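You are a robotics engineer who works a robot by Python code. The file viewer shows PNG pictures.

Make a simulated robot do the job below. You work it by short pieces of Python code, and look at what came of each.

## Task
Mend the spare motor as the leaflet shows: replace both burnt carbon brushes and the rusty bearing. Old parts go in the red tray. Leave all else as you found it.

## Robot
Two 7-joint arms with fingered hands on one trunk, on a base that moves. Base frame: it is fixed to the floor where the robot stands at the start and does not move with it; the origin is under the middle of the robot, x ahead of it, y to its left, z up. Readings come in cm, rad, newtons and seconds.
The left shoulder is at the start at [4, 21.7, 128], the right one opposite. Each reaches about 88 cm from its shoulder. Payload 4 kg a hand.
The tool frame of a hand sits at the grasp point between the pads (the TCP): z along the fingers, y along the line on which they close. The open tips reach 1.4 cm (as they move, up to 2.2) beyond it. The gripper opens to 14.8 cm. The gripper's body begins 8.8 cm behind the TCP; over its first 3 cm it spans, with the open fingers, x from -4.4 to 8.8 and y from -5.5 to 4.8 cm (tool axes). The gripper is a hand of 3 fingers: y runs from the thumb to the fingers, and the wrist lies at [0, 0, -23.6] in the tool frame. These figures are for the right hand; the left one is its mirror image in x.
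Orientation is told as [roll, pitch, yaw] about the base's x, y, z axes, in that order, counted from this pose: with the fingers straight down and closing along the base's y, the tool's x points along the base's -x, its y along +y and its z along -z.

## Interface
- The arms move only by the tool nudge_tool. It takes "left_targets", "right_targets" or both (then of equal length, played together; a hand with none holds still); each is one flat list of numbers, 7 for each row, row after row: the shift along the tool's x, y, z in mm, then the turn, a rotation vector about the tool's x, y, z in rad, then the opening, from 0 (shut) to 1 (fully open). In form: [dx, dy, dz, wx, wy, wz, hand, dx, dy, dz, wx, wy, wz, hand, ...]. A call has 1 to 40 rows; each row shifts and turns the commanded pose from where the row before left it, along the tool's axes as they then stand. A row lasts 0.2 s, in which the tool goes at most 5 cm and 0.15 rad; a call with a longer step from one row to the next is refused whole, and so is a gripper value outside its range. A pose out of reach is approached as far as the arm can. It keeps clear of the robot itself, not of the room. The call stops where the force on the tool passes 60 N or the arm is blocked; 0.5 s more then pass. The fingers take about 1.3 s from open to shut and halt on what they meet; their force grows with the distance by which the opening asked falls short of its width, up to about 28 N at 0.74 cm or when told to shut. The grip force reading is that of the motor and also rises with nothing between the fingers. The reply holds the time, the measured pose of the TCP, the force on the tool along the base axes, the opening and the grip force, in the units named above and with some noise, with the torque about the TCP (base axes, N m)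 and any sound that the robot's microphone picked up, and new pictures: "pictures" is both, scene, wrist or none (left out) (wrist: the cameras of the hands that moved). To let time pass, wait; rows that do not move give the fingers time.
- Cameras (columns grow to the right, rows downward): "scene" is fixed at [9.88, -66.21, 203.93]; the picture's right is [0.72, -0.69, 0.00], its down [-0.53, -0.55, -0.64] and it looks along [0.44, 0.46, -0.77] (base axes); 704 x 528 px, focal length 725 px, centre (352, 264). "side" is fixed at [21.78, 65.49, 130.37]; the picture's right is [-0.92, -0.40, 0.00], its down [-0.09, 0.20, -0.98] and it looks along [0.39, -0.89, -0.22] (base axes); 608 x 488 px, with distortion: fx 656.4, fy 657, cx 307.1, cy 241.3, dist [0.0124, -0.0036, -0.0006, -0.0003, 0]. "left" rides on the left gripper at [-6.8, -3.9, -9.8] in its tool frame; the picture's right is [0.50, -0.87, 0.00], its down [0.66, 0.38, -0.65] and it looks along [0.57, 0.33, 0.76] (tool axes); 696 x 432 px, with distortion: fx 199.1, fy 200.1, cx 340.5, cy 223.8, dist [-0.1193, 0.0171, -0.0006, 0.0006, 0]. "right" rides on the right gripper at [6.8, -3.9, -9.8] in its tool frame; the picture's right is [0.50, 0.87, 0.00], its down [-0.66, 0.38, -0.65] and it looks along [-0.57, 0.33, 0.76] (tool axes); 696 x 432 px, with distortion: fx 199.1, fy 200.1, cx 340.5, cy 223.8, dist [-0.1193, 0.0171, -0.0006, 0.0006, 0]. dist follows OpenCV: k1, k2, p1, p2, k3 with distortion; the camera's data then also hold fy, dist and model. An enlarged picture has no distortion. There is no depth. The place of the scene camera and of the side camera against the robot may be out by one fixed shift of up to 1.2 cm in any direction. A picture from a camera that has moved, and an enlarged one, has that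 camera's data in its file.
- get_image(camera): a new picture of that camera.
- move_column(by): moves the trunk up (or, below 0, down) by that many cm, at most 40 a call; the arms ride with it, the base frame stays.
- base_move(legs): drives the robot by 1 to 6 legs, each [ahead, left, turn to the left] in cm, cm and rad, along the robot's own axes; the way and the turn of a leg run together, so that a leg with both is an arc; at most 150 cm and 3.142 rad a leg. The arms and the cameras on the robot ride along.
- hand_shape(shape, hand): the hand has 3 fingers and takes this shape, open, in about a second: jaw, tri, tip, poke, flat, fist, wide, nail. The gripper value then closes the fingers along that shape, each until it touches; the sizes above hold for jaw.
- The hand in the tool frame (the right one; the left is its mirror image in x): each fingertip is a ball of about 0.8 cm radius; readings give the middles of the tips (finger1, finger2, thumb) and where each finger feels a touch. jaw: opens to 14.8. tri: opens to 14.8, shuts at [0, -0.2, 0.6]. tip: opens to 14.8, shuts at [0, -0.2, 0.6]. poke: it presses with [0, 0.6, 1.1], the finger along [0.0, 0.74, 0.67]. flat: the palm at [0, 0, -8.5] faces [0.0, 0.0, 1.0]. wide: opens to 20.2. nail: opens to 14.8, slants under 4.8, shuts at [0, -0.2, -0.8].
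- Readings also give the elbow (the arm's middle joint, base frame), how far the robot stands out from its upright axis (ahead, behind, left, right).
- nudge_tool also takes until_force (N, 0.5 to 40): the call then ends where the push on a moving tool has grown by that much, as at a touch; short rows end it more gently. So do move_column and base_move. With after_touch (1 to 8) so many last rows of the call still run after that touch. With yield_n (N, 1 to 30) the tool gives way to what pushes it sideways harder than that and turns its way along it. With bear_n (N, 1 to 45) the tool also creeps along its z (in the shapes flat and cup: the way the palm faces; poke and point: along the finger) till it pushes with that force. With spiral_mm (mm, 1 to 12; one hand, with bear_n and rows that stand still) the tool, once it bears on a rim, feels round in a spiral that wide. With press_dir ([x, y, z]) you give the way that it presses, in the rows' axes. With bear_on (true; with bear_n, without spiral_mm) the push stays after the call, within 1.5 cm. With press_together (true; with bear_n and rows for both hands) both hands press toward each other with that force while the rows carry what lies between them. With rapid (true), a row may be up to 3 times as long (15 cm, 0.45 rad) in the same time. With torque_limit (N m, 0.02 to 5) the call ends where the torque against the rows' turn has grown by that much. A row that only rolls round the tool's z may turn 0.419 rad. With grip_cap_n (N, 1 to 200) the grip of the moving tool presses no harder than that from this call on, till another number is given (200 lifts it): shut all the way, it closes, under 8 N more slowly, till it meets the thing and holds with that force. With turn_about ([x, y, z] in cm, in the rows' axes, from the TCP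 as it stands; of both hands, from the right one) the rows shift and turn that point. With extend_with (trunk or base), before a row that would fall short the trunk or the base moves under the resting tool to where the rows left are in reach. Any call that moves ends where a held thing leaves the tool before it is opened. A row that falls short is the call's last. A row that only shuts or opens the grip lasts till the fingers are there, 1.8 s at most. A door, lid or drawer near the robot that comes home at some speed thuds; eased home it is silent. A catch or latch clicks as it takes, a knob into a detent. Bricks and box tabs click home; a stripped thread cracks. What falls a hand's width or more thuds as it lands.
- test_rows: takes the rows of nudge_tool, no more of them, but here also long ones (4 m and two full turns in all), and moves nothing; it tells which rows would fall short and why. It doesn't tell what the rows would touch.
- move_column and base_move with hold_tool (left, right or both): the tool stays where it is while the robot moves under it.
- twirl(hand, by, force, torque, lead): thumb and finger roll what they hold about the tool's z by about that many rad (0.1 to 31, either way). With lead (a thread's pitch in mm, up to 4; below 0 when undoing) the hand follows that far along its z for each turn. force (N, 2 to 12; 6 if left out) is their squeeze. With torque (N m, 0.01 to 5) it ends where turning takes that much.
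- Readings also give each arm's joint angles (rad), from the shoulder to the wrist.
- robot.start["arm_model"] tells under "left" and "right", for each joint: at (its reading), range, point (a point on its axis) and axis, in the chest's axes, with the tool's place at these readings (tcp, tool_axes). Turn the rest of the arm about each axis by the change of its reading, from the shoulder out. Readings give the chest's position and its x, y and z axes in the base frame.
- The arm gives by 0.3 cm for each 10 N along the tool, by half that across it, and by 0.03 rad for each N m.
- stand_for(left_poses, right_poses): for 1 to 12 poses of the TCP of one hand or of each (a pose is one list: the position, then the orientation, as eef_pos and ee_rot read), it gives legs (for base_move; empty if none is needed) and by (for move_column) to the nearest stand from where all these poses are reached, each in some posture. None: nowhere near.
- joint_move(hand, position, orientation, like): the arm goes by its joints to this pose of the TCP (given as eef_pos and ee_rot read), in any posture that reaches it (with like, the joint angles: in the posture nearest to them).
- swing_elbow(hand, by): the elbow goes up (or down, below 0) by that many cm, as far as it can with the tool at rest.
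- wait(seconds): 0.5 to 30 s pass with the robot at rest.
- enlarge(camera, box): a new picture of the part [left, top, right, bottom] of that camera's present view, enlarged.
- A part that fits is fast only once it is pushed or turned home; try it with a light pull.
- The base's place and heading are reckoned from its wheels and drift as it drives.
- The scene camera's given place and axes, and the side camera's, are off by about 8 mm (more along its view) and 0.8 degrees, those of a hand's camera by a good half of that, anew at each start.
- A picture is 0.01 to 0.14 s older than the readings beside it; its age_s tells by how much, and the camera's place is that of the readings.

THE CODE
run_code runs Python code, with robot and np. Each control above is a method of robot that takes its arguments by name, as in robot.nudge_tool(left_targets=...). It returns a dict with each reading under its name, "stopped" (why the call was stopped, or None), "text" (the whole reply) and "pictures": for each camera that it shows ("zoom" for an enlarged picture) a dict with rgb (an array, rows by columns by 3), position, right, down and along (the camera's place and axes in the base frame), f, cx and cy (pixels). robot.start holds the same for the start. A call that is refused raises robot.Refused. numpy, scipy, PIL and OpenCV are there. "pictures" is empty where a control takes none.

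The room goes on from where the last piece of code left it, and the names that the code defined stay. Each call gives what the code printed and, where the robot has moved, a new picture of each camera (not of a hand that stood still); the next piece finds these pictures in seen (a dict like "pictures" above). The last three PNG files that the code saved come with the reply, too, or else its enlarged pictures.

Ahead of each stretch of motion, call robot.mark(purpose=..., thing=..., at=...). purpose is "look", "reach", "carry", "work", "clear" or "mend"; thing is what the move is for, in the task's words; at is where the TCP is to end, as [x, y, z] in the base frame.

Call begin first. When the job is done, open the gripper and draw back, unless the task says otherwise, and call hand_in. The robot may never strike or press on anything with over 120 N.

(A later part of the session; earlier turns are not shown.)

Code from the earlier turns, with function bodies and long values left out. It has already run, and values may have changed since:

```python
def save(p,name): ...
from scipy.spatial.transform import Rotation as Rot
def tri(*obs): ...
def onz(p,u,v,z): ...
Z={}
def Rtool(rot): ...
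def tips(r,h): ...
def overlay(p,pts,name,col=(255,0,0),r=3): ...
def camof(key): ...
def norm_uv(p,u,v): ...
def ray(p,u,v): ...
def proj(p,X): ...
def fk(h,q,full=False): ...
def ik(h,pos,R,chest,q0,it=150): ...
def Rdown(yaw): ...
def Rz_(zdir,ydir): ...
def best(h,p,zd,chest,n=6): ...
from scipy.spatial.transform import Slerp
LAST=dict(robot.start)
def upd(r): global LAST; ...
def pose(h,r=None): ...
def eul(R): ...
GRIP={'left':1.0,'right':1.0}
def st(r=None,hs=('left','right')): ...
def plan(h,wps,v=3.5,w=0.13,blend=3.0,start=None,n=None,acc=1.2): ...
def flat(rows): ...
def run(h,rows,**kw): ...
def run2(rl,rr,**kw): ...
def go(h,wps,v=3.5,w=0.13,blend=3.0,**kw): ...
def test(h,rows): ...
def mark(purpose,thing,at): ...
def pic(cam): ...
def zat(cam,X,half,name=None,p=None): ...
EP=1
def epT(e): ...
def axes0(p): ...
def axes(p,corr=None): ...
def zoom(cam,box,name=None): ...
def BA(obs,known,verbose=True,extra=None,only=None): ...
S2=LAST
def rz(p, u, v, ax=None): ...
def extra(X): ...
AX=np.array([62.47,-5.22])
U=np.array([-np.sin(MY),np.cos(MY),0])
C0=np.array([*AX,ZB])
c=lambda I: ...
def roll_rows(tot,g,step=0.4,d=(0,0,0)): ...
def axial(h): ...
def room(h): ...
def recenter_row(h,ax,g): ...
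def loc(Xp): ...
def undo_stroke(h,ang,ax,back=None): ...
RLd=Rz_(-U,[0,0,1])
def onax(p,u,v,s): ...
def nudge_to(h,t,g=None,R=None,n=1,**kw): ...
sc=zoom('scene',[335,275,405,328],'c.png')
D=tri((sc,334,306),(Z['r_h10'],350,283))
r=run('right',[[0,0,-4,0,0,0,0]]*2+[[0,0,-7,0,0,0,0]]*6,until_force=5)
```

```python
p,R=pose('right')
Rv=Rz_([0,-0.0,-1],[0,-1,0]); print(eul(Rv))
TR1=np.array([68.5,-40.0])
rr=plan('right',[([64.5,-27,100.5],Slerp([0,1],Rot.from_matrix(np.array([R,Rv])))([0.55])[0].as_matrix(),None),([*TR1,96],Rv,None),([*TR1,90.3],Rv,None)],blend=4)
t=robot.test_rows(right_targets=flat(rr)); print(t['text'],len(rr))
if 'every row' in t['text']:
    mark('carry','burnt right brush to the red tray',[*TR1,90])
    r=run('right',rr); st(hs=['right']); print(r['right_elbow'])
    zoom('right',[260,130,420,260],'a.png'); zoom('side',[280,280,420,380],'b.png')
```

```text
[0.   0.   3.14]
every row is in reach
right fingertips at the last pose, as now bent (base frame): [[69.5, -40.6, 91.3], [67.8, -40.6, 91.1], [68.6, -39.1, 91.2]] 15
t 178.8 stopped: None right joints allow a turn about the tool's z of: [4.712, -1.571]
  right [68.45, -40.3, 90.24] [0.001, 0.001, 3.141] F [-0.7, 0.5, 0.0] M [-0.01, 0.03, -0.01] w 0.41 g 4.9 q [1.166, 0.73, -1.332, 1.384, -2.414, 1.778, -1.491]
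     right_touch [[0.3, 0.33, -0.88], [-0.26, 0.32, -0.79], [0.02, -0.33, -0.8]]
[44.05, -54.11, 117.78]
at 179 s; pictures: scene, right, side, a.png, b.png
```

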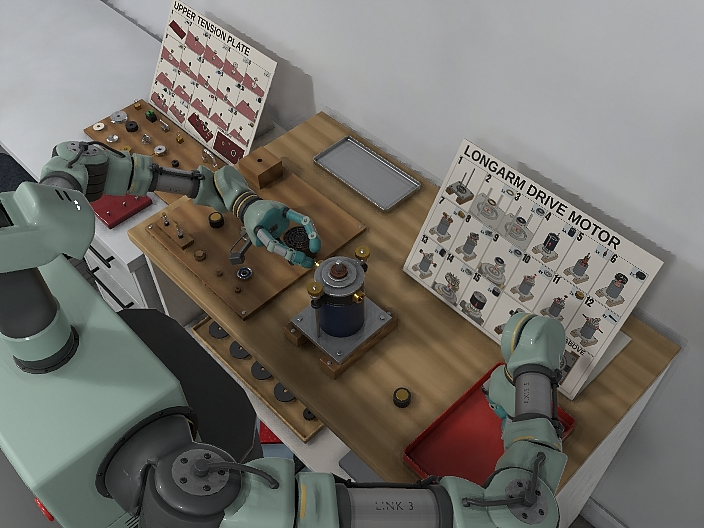

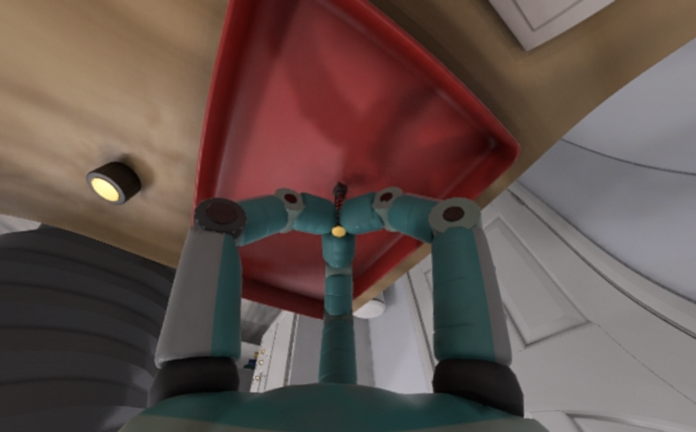

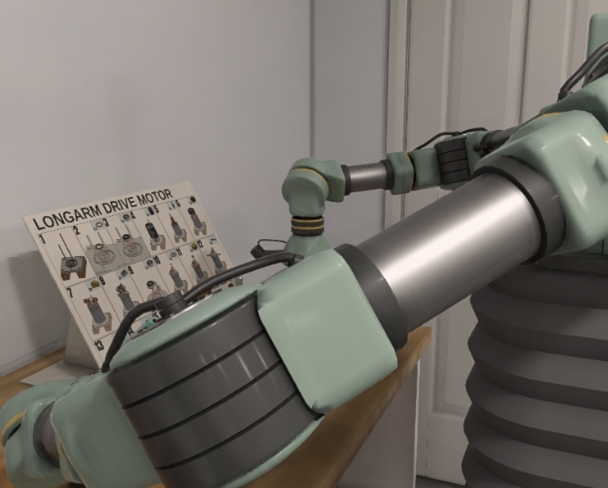

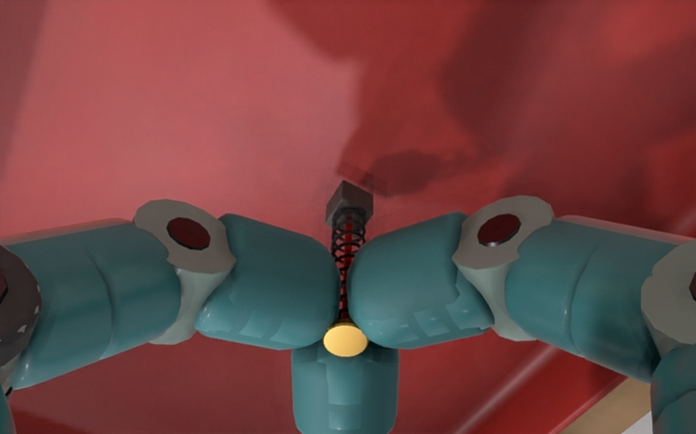

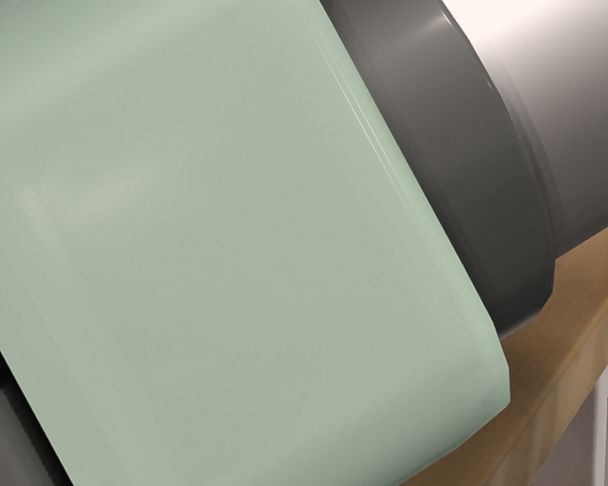

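```python
r=run('right',[[0,0,2.5,0,0,0,0]]*2,until_force=1.5)
mark('clear','burnt right brush',[63,-24,112])
r=run('right',[[0,0,0,0,0,0,0.25]])
r=upd(robot.hand_shape(shape='nail',hand='left')); GRIP['left']=1.0
mark('reach','burnt left brush',C0+5.3*U)
p,R=pose('right')
rr=plan('right',[([p[0],p[1],97],None,0.27),([63,-24,112],Rdown(np.pi),0.3)],blend=5)
rl=plan('left',[(C0+8*U+[0.05,0,-0.05],RLd,0.12),(C0+6.2*U+[0.05,0,-0.05],RLd,0.095)],n=len(rr))
r=run2(rl,rr); st(); print(loc(pose('left')[0]))
Z['l_h4']=zat('left',C0+5.8*U,45,'a.png'); zoom('scene',[440,360,580,470],'b.png');
```

```text
t 184.9 stopped: None left joints allow a turn about the tool's z of: [4.189, -2.967] right joints allow a turn about the tool's z of: [4.538, -1.92]
  left [62.25, 0.96, 101.52] [1.573, -0.003, -3.134] F [0.6, -0.7, -0.1] M [-0.03, 0.0, -0.03] w 2.06 g 0.1 q [0.997, 0.831, -1.517, 1.377, -0.365, 1.196, 0.726]
  right [63.0, -23.9, 111.97] [-0.001, 0.003, 3.141] F [-0.2, 0.6, -0.2] M [-0.01, -0.01, 0.02] w 4.3 g 0.1 q [1.555, 0.531, -1.318, 1.731, -2.379, 2.283, -1.199]
[-0.16  6.18 -0.08]
at 185 s; pictures: scene, right, left, side, a.png, b.png
```

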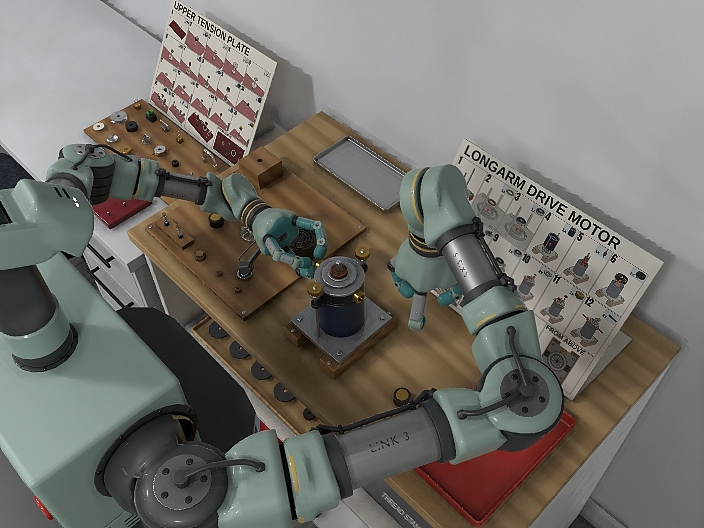

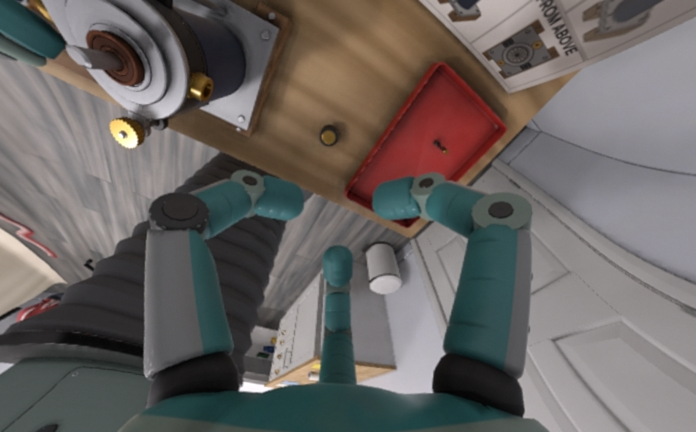

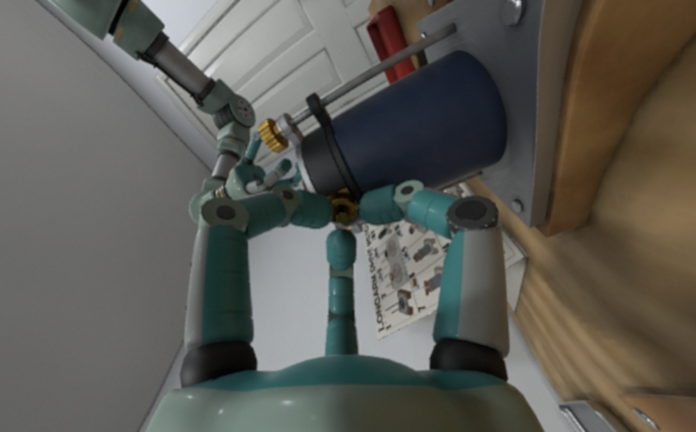

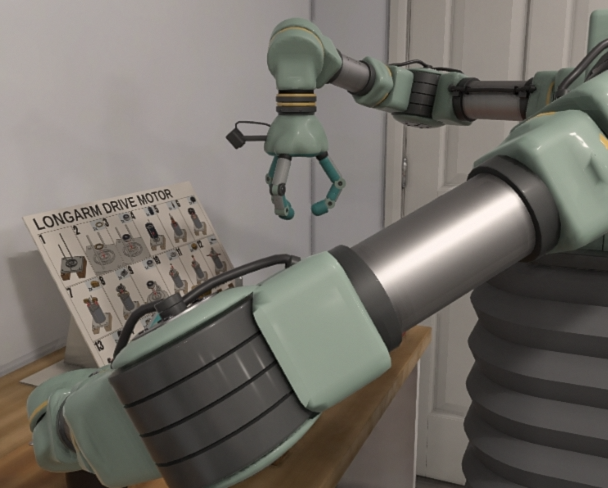

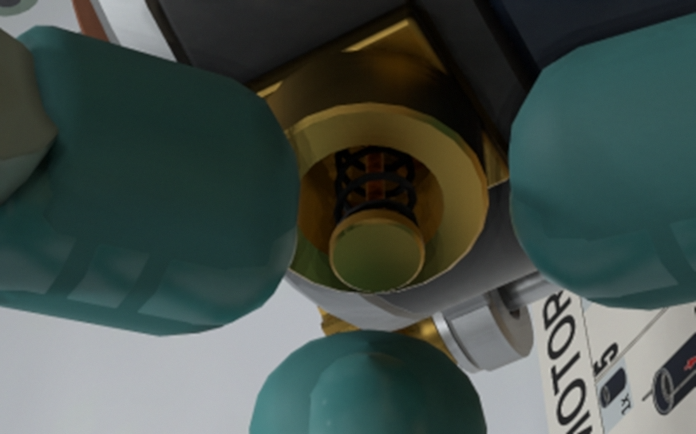

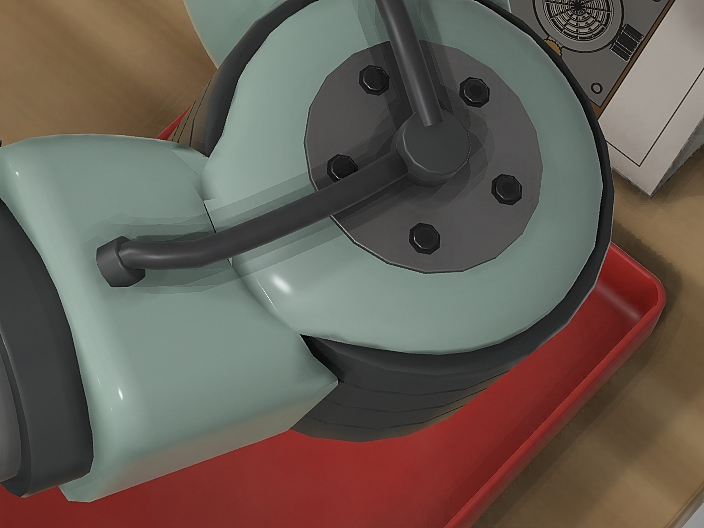

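```python
print(LAST['left_fingertips'],LAST.get('left_touch'),GRIP)
Dl=onax(Z['l_h4'],378,255,6.06); Hl=onax(Z['l_h4'],372,197,5.33); p,R=pose('left'); print(loc(Dl),loc(Hl),R.T@(Dl-p),R.T@(Hl-p))
print(rl[:,6].round(2))
```

```text
[[-1.39, 0.85, -0.83], [1.34, 0.85, -0.83], [0.06, -2.23, -0.83]] None {'left': np.float64(0.095), 'right': np.float64(0.3)}
[ 0.29  6.06 -0.13] [ 0.2   5.33 -0.13] [ 0.45 -0.05  0.12] [ 0.37 -0.05  0.85]
[0.98 0.92 0.82 0.68 0.52 0.35 0.21 0.12 0.1  0.1 ]
at 185 s; pictures: none, as the robot has not moved
```

```python
r=run('left',[[1.2,-0.2,0,0,0,0,0.095]]*3+[[0,0,1.5,0,0,0,0.095]]*10,until_force=2); st(hs=['left']); print(r['left_fingertips'],loc(pose('left')[0]))
Z['l_h5']=zat('left',C0+5.8*U,45,'a.png')
```

```text
t 187.8 stopped: stopped in row 12 (left hand): the force on the tool changed by as much as was asked; the commanded pose now lies on the row's line, as far along as the tool got left joints allow a turn about the tool's z of: [4.189, -2.967] stopped in row 12 (left hand): the force on the tool changed by as much as was asked; the commanded pose now lies on the row's line, as far along as the tool got
  left [62.79, 0.05, 101.35] [1.573, -0.003, -3.135] F [-0.1, 1.9, 0.6] M [0.04, -0.05, 0.02] w 1.46 g 0.1 q [1.0, 0.81, -1.513, 1.367, -0.363, 1.182, 0.738]
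     left_touch [[-0.82, 0.61, -0.08], None, [-0.3, -0.99, -0.14]]
[[-1.29, 0.67, -0.73], [1.29, 0.72, -0.9], [0.01, -1.52, -0.8]] [ 0.37  5.27 -0.25]
at 188 s; pictures: scene, left, side, a.png
```

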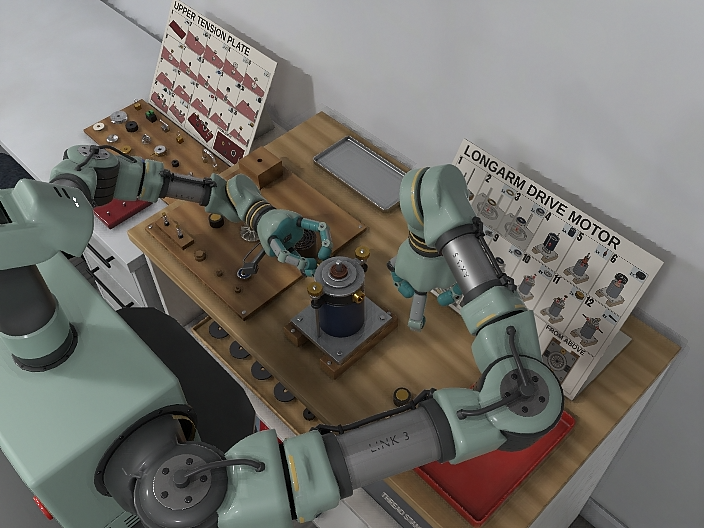

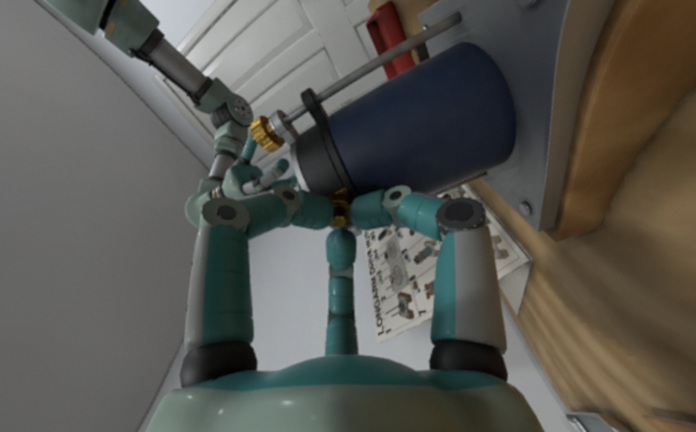

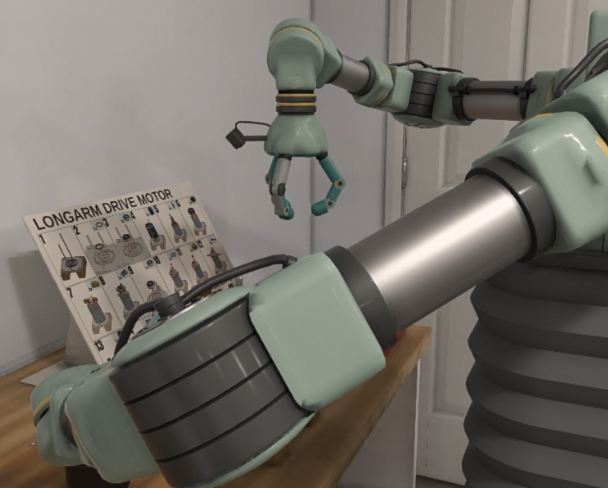

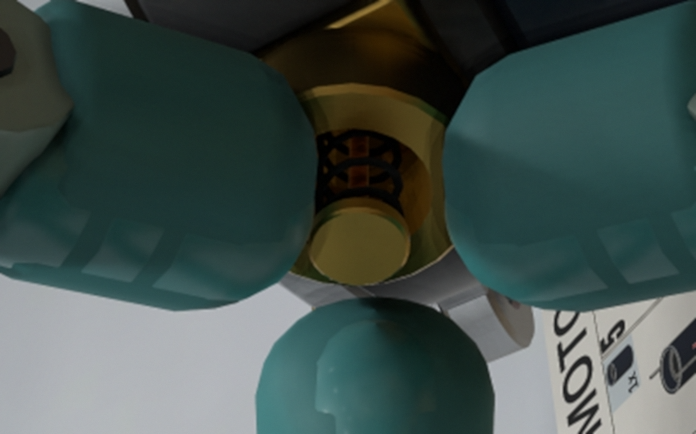

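```python
r=run('left',[[-1.5,1.3,0,0,0,0,0.095]]+[[0,0,0,0,0,0,0.0]]*3,grip_cap_n=5,bear_n=3); st(hs=['left']); print(r['left_fingertips'],loc(pose('left')[0]))
zat('left',C0+5.8*U,45,'b.png')
mark('work','burnt left brush: pull out',C0+7.2*U)
r=run('left',[[0,0,-3,0,0,0,0]]*2+[[0,0,-4,0,0,0,0]]*3,grip_cap_n=4); st(hs=['left']); print(r['left_fingertips'],loc(pose('left')[0]))
zat('left',C0+6.8*U,45,'a.png'); zoom('right',[0,0,130,100],'c.png');
```

```text
t 190.0 stopped: None left joints allow a turn about the tool's z of: [4.189, -2.967]
  left [62.67, 0.06, 101.59] [1.571, -0.003, -3.134] F [1.4, 3.9, -0.1] M [0.02, 0.02, -0.02] w 0.9 g 5.6 q [1.0, 0.813, -1.513, 1.379, -0.361, 1.169, 0.742]
     left_mean force [1.11, 2.93, 0.03]
     left_touch [[-0.41, 0.31, -0.32], [0.55, 0.87, -0.01], [-0.26, -0.9, 0.01]]
[[-0.88, 0.52, -0.95], [1.18, 0.71, -0.68], [0.03, -1.42, -0.69]] [ 0.25  5.28 -0.01]
t 191.5 stopped: stopped in row 5 (left hand): the held thing left the tool; the commanded pose is now the measured one left joints allow a turn about the tool's z of: [4.189, -2.967] stopped in row 5 (left hand): the held thing left the tool; the commanded pose is now the measured one
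  left [62.56, 1.21, 101.85] [1.573, -0.003, -3.135] F [-0.3, -0.1, -0.1] M [0.0, 0.0, 0.02] w 0.0 g 3.7 q [1.0, 0.831, -1.51, 1.368, -0.372, 1.204, 0.731]
[[-0.63, 0.37, -0.63], [0.7, 0.41, -0.73], [-0.01, -0.8, -0.71]] [0.15 6.43 0.25]
at 192 s; pictures: scene, left, side, b.png, a.png, c.png
```

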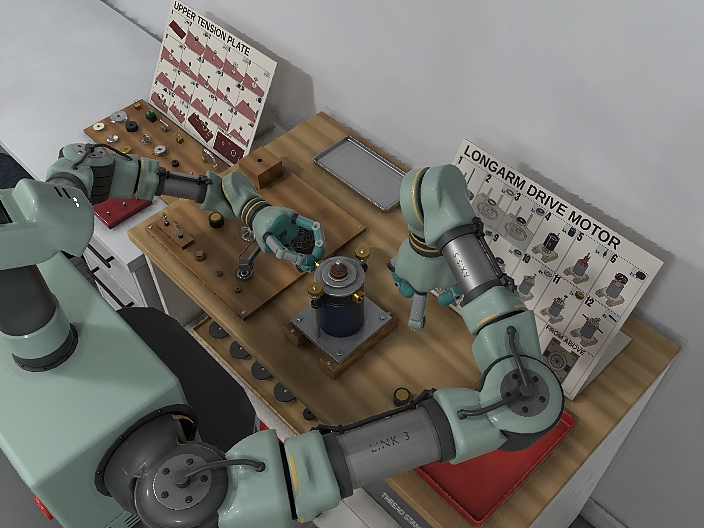

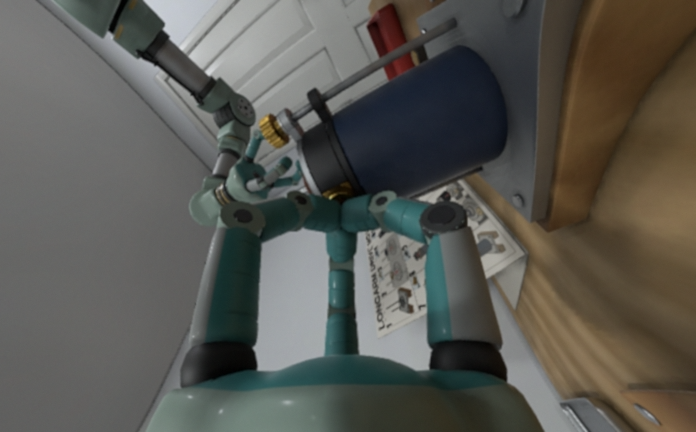

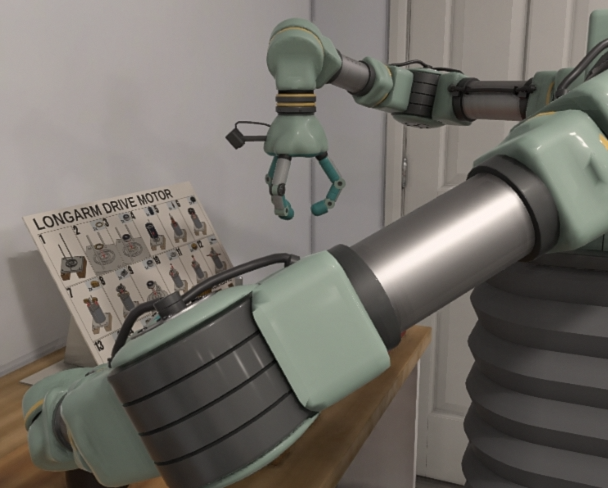

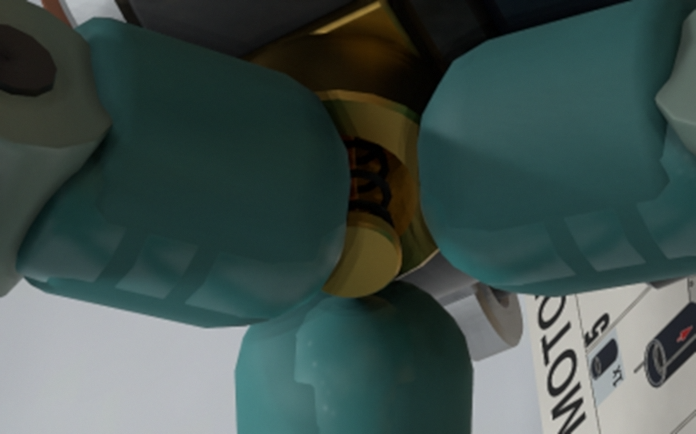

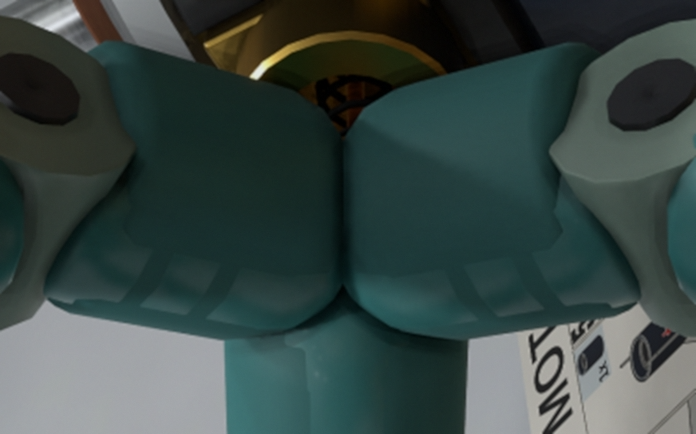

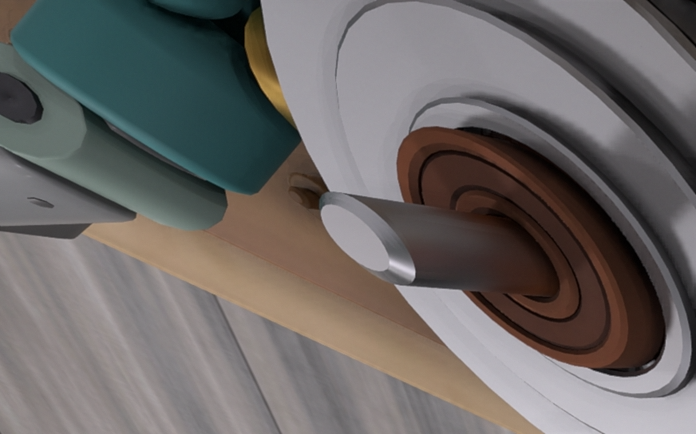

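```python
mark('mend','burnt left brush: new pinch',C0+5.4*U)
r=run('left',[[0,0,0,0,0,0,0.085]]); st(hs=['left']); print(r['left_fingertips'],loc(pose('left')[0]))
Z['l_h6']=zat('left',C0+6*U,45,'a.png')
p,R=pose('left')
for z in (-0.8,0,0.4,1.1): print(z,proj(Z['l_h6'],p+R[:,2]*z))
```

```text
t 192.5 stopped: None left joints allow a turn about the tool's z of: [4.189, -2.967]
  left [62.54, 1.17, 101.83] [1.573, -0.003, -3.134] F [-0.7, -0.6, -0.1] M [0.03, 0.01, -0.02] w 1.2 g 0.1 q [0.998, 0.831, -1.51, 1.37, -0.372, 1.204, 0.733]
     left_mean force [-0.42, -0.04, 0.11]
[[-1.23, 0.64, -0.74], [1.23, 0.68, -0.76], [0.04, -1.43, -0.81]] [0.13 6.39 0.23]
-0.8 [[329.12 331.46]]
0 [[329.07 269.24]]
0.4 [[329.04 240.31]]
1.1 [[329.  192.8]]
at 193 s; pictures: scene, left, side, a.png
```

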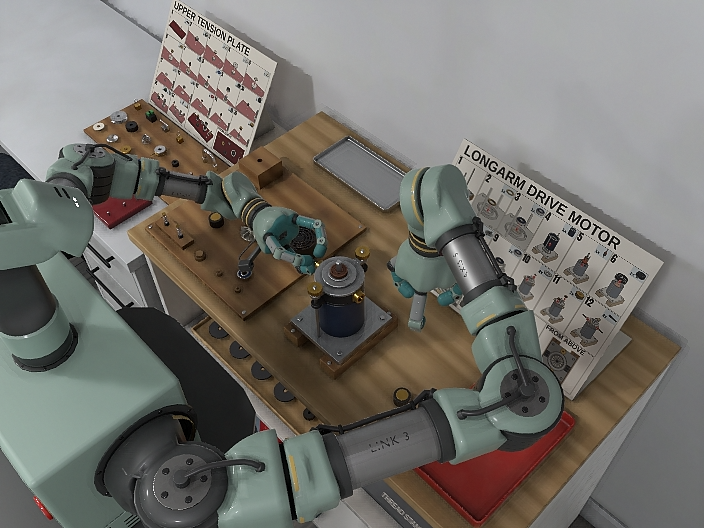

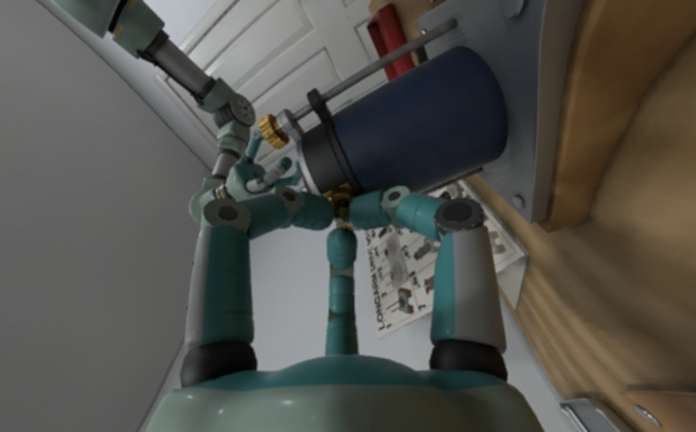

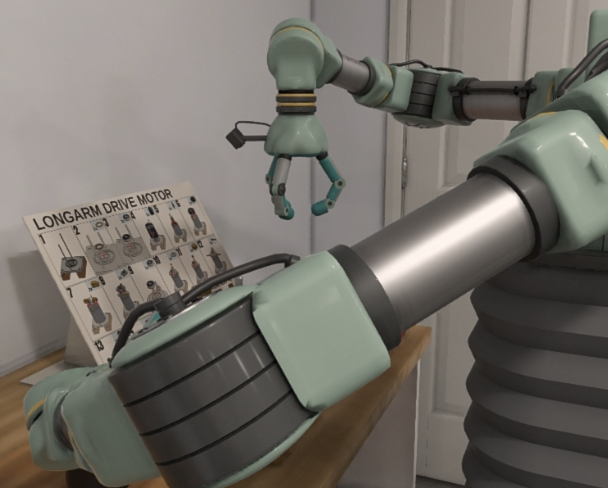

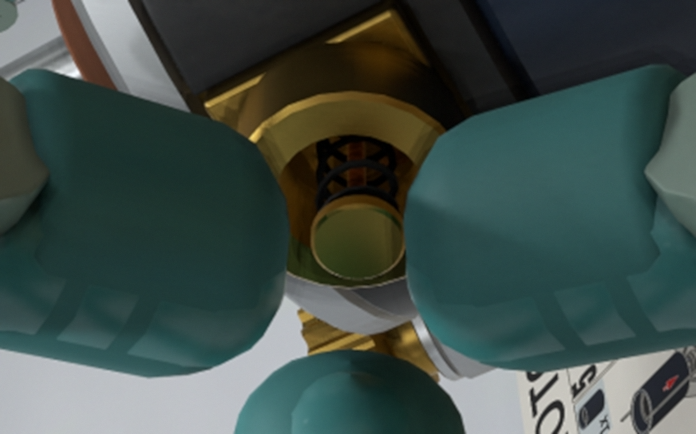

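```python
r=run('left',[[0.2,-0.6,3,0,0,0,0.08]]*2+[[0,0,1.2,0,0,0,0.08]]*8,until_force=1.5); st(hs=['left']); print(r['left_fingertips'],loc(pose('left')[0]))
r=run('left',[[0,0,0,0,0,0,0.0]]*2,grip_cap_n=7); st(hs=['left']); print(r['left_fingertips'],loc(pose('left')[0]))
Z['l_h7']=zat('left',C0+6*U,45,'a.png')
```

```text
t 194.7 stopped: stopped in row 8 (left hand): the force on the tool changed by as much as was asked; the commanded pose now lies on the row's line, as far along as the tool got left joints allow a turn about the tool's z of: [4.189, -2.967] stopped in row 8 (left hand): the force on the tool changed by as much as was asked; the commanded pose now lies on the row's line, as far along as the tool got
  left [62.55, 0.12, 101.68] [1.573, -0.003, -3.134] F [-0.2, 0.8, -1.6] M [0.01, -0.03, -0.02] w 1.24 g 0.2 q [0.997, 0.815, -1.508, 1.379, -0.365, 1.173, 0.744]
     left_touch [[-0.84, 0.29, -0.08], [0.68, 0.38, -0.1], [0.19, -0.85, -0.08]]
[[-1.2, 0.67, -0.78], [1.19, 0.68, -0.95], [-0.02, -1.26, -0.92]] [0.13 5.34 0.08]
t 195.8 stopped: None left joints allow a turn about the tool's z of: [4.189, -2.967]
  left [62.59, 0.14, 101.64] [1.573, -0.003, -3.135] F [-0.3, -0.1, 0.5] M [-0.01, 0.0, -0.01] w 0.45 g 4.3 q [0.997, 0.813, -1.508, 1.374, -0.367, 1.178, 0.742]
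     left_mean force [-0.3, 1.56, 0.15]
     left_touch [[-0.45, 0.28, -0.79], [0.24, 0.33, -0.73], [-0.09, -0.28, -0.85]]
[[-0.98, 0.49, -0.93], [0.81, 0.53, -0.87], [0.08, -0.9, -0.88]] [0.17 5.36 0.04]
at 196 s; pictures: scene, left, side, a.png
```

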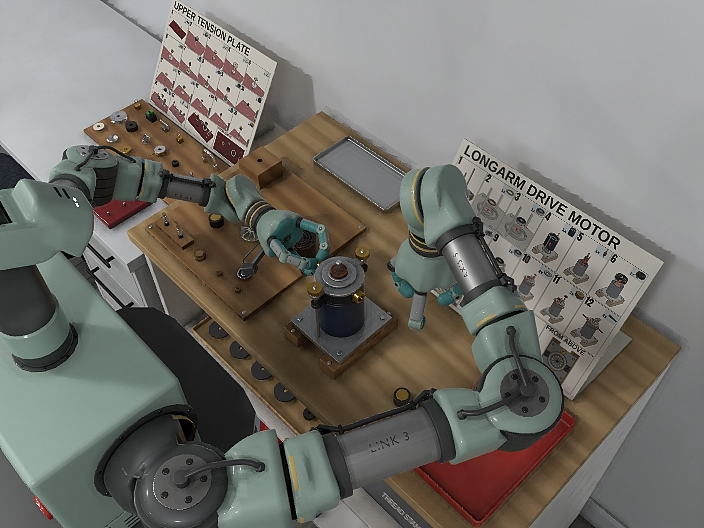

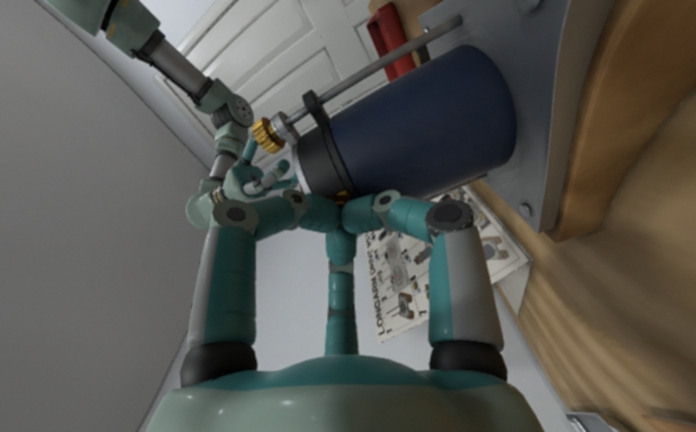

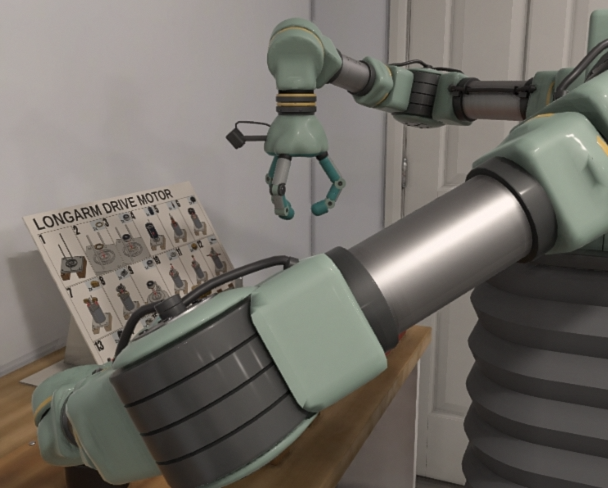

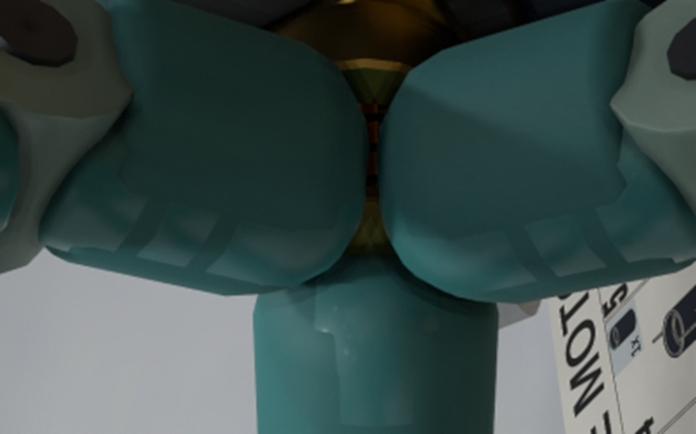

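```python
mark('work','burnt left brush: pull out',C0+7.0*U)
r=run('left',[[0,0,-3,0,0,0,0]]*2+[[0,0,-4,0,0,0,0]]*3,grip_cap_n=4); st(hs=['left']); print(r['left_fingertips'],loc(pose('left')[0]))
zat('left',C0+6.8*U,45,'a.png');
```

```text
t 197.3 stopped: None left joints allow a turn about the tool's z of: [4.014, -2.967]
  left [62.65, 1.83, 101.61] [1.573, -0.003, -3.134] F [-0.6, -0.1, 0.7] M [-0.02, -0.08, -0.01] w 0.42 g 3.5 q [0.995, 0.836, -1.506, 1.354, -0.382, 1.23, 0.723]
     left_touch [[-0.24, 0.3, -0.72], [0.27, 0.3, -0.8], [0.04, -0.29, -0.78]]
[[-0.89, 0.48, -0.81], [0.88, 0.5, -0.77], [0.01, -0.88, -0.81]] [0.24 7.05 0.01]
at 197 s; pictures: scene, left, side, a.png
```

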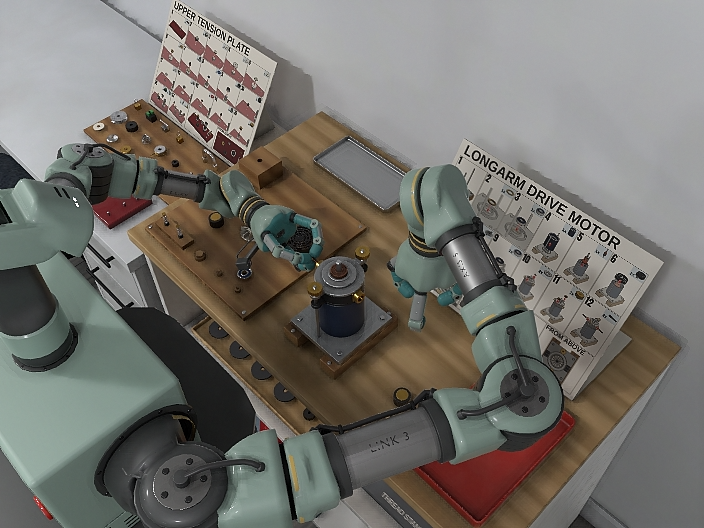

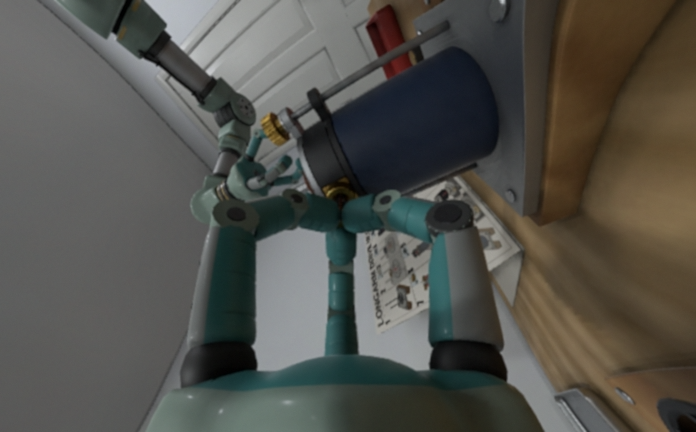

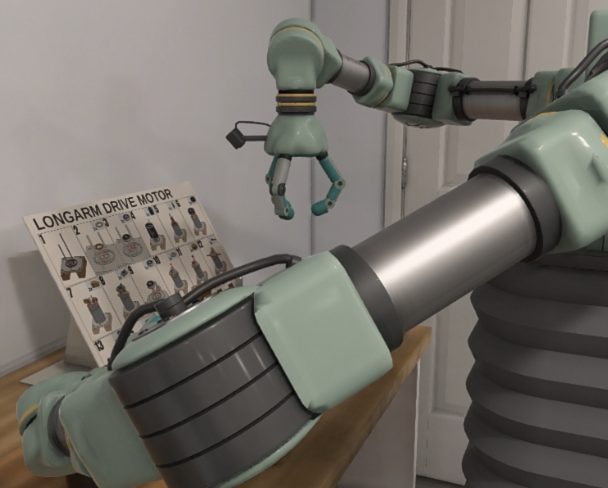

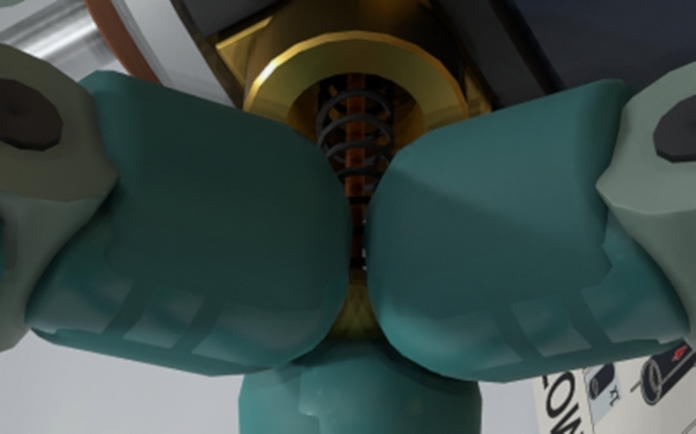

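```python
r=run('left',[[0,0,0,0,0,0,0.09],[0,0,3.5,0,0,0,0.09],[0,0,3.5,0,0,0,0.09],[0,0,0,0,0,0,0]],grip_cap_n=5); r=run('left',[[0,0,0,0,0,0,0]]*2); st(hs=['left']); print(r['left_fingertips'],loc(pose('left')[0]))
zat('left',C0+6.8*U,45,'b.png')
if r.get('left_touch') and all(r['left_touch']):
    mark('work','burnt left brush: pull out',C0+12*U)
    r=run('left',[[0,0,-4,0,0,0,0]]*2+[[0,0,-8,0,0,0,0]]*6,until_force=5); st(hs=['left']); print(loc(pose('left')[0]))
    Z['l_h8']=zat('left',C0+7*U,45,'a.png')
```

```text
t 200.5 stopped: None left joints allow a turn about the tool's z of: [4.189, -2.967]
  left [62.62, 1.26, 101.61] [1.573, -0.003, -3.134] F [0.3, -0.3, -0.2] M [-0.01, -0.04, -0.01] w 0.49 g 5.1 q [0.995, 0.829, -1.506, 1.361, -0.379, 1.211, 0.731]
     left_mean force [0.03, 0.22, -0.16]
     left_touch [[-0.41, 0.19, -0.91], [0.22, 0.2, -0.89], [-0.13, -0.42, -0.91]]
[[-0.91, 0.53, -0.91], [0.78, 0.41, -0.93], [-0.02, -1.08, -0.88]] [0.21 6.48 0.01]
t 203.4 stopped: None left joints allow a turn about the tool's z of: [4.014, -2.793]
  left [62.53, 6.76, 101.57] [1.573, -0.003, -3.134] F [-0.2, 0.3, 0.7] M [0.02, -0.01, -0.01] w 0.48 g 5.2 q [0.993, 0.888, -1.503, 1.269, -0.44, 1.4, 0.661]
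     left_touch [[-0.4, 0.22, -0.9], [0.24, 0.22, -0.92], [-0.14, -0.37, -0.87]]
[ 0.17 11.98 -0.03]
at 203 s; pictures: scene, left, side, b.png, a.png
```

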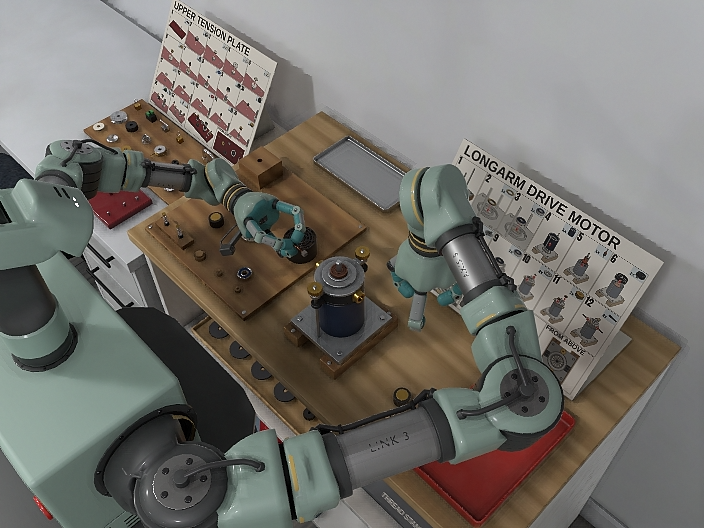

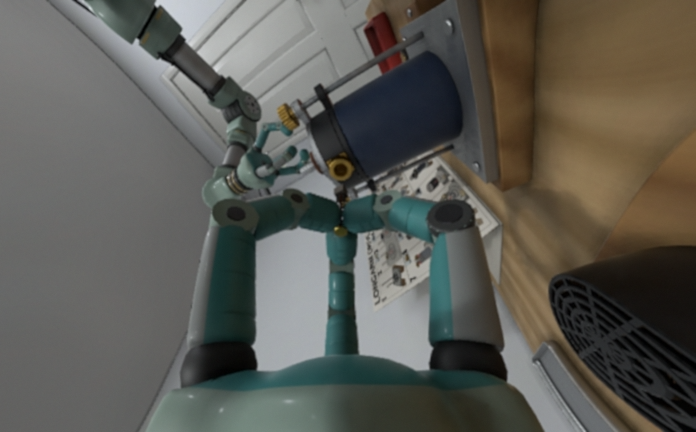

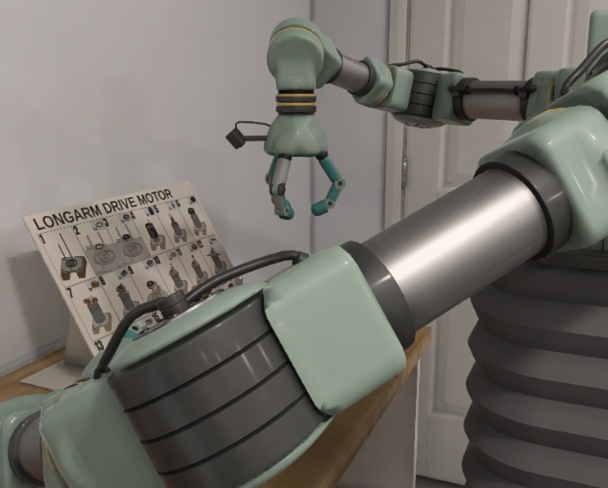

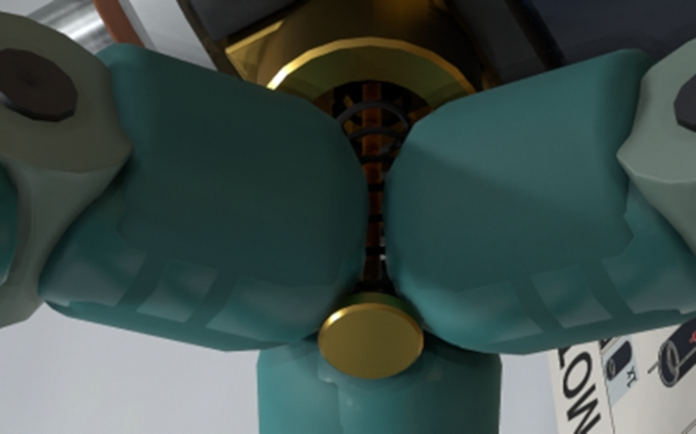

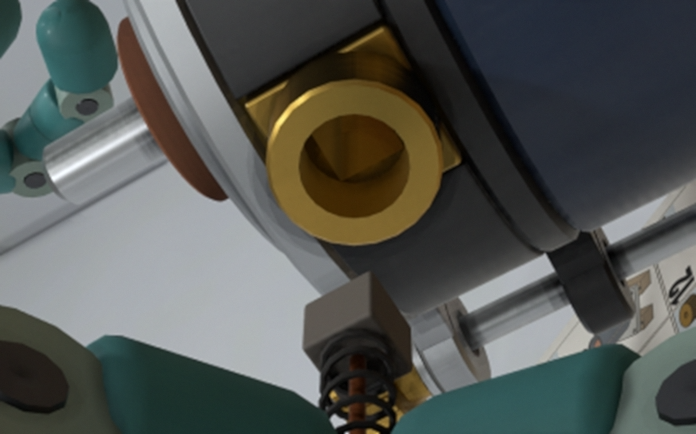

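```python
c=Z['r_g']; print('bearing top',rz(c,290,234),rz(c,436,302),rz(c,305,212))
mark('reach','rusty bearing',[*AX,104])
r=go('right',[([*AX,111.5],Rdown(np.pi),0.28),([*AX,107.6],None,0.27)],blend=3); st(hs=['right']); print(r['right_fingertips'])
Z['r_b1']=zat('right',[*AX,105.3],55,'a.png')
p,R=pose('right'); print(proj(Z['r_b1'],[[*AX,106.98],[*AX,104.65]]), proj(Z['r_b1'],[p+R[:,2]*(p[2]-106.98),p+R[:,2]*(p[2]-104.65)]))
```

```text
bearing top (1.46, 104.13) (1.55, 104.6) (1.39, 104.59)
t 206.4 stopped: None right joints allow a turn about the tool's z of: [4.189, -2.269]
  right [62.67, -5.12, 107.56] [0.001, 0.003, 3.14] F [-0.4, 1.0, -0.1] M [-0.03, 0.01, 0.01] w 4.05 g 0.1 q [1.489, 0.063, -1.339, 1.454, -2.485, 2.236, -1.002]
[[2.53, 1.4, -0.84], [-2.32, 1.32, -0.87], [0.04, -2.83, -0.78]]
[[345.97 308.68]
 [346.02 192.46]] [[347.28 290.56]
 [347.65 175.06]]
at 206 s; pictures: scene, right, side, a.png
```

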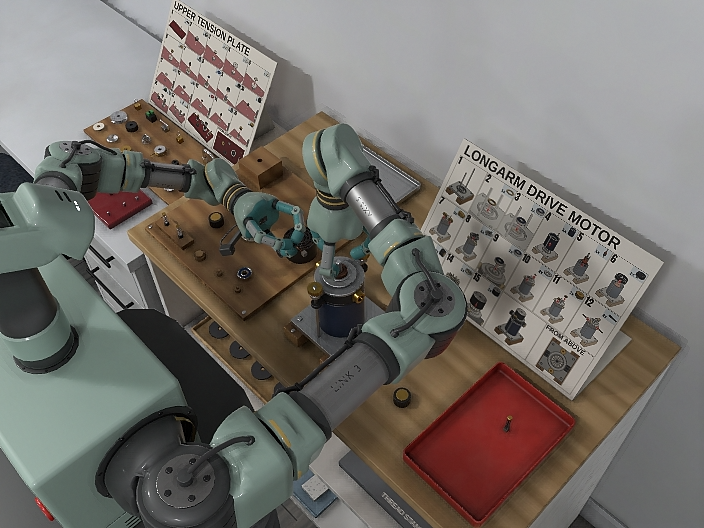

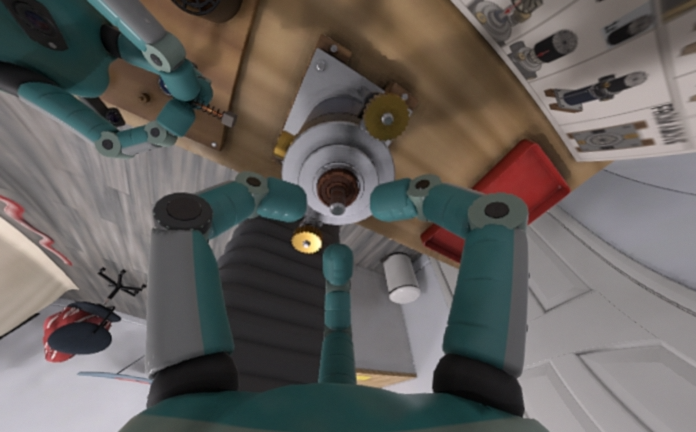

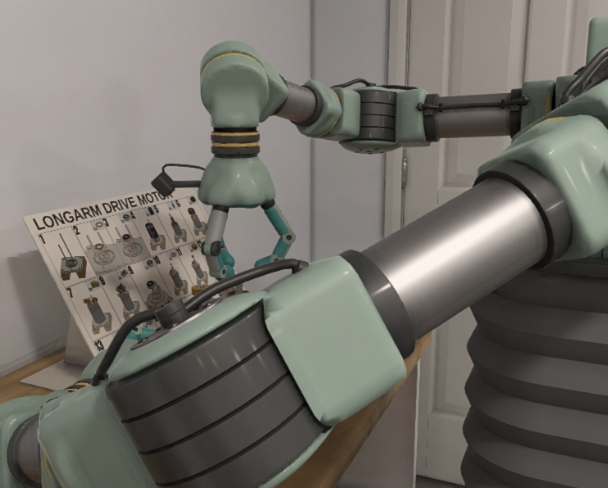

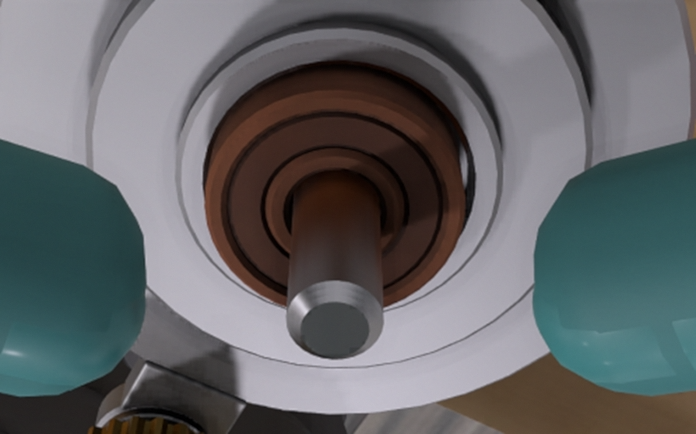

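```python
MOUNT={}
for h,key in (('left','l_2m'),('right','r_2m')):
    p,R=pose(h,S2); o,M=axes0(Z[key]); MOUNT[h]=(R.T@(o-p),R.T@M); print(h,MOUNT[h][0],MOUNT[h][1].T.round(3).tolist())
def intool(pc):
    q=dict(pc); o,M=MOUNT[pc['cam']]; q['position']=o; q['right'],q['down'],q['along']=M.T; q['ep']=EP; q['tool']=True; return q
def toolpose(pc):
    o,M=axes0(pc); o_,M_=MOUNT[pc['cam']]; R=M@M_.T; return o-R@o_,R
save(Z['l_3m'],'a.png'); save(Z['l_fg'],'b.png'); save(Z['l_h8'],'c.png')
for k in ('l_3m','l_fg','l_g','r_h11','r_h10','r_b1'): 
    print(k,proj(intool(Z[k]),[[0,0,-1.5],[0,0,-0.8],[0,0,0],[0,0,0.6]]).round(0).tolist())
```

```text
left [-6.79 -4.04 -9.79] [[0.502, -0.865, -0.002], [0.653, 0.381, -0.654], [0.566, 0.327, 0.756]]
right [ 6.83 -3.97 -9.76] [[0.501, 0.866, -0.001], [-0.657, 0.379, -0.652], [-0.564, 0.327, 0.758]]
l_3m [[347.0, 276.0], [347.0, 255.0], [347.0, 234.0], [347.0, 220.0]]
l_fg [[333.0, 321.0], [333.0, 284.0], [333.0, 246.0], [333.0, 219.0]]
l_g [[346.0, 322.0], [346.0, 292.0], [346.0, 261.0], [346.0, 240.0]]
r_h11 [[356.0, 299.0], [356.0, 237.0], [356.0, 173.0], [356.0, 128.0]]
r_h10 [[364.0, 369.0], [364.0, 307.0], [364.0, 243.0], [364.0, 199.0]]
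r_b1 [[348.0, 457.0], [348.0, 407.0], [348.0, 355.0], [348.0, 319.0]]
at 206 s; pictures: a.png, b.png, c.png
```

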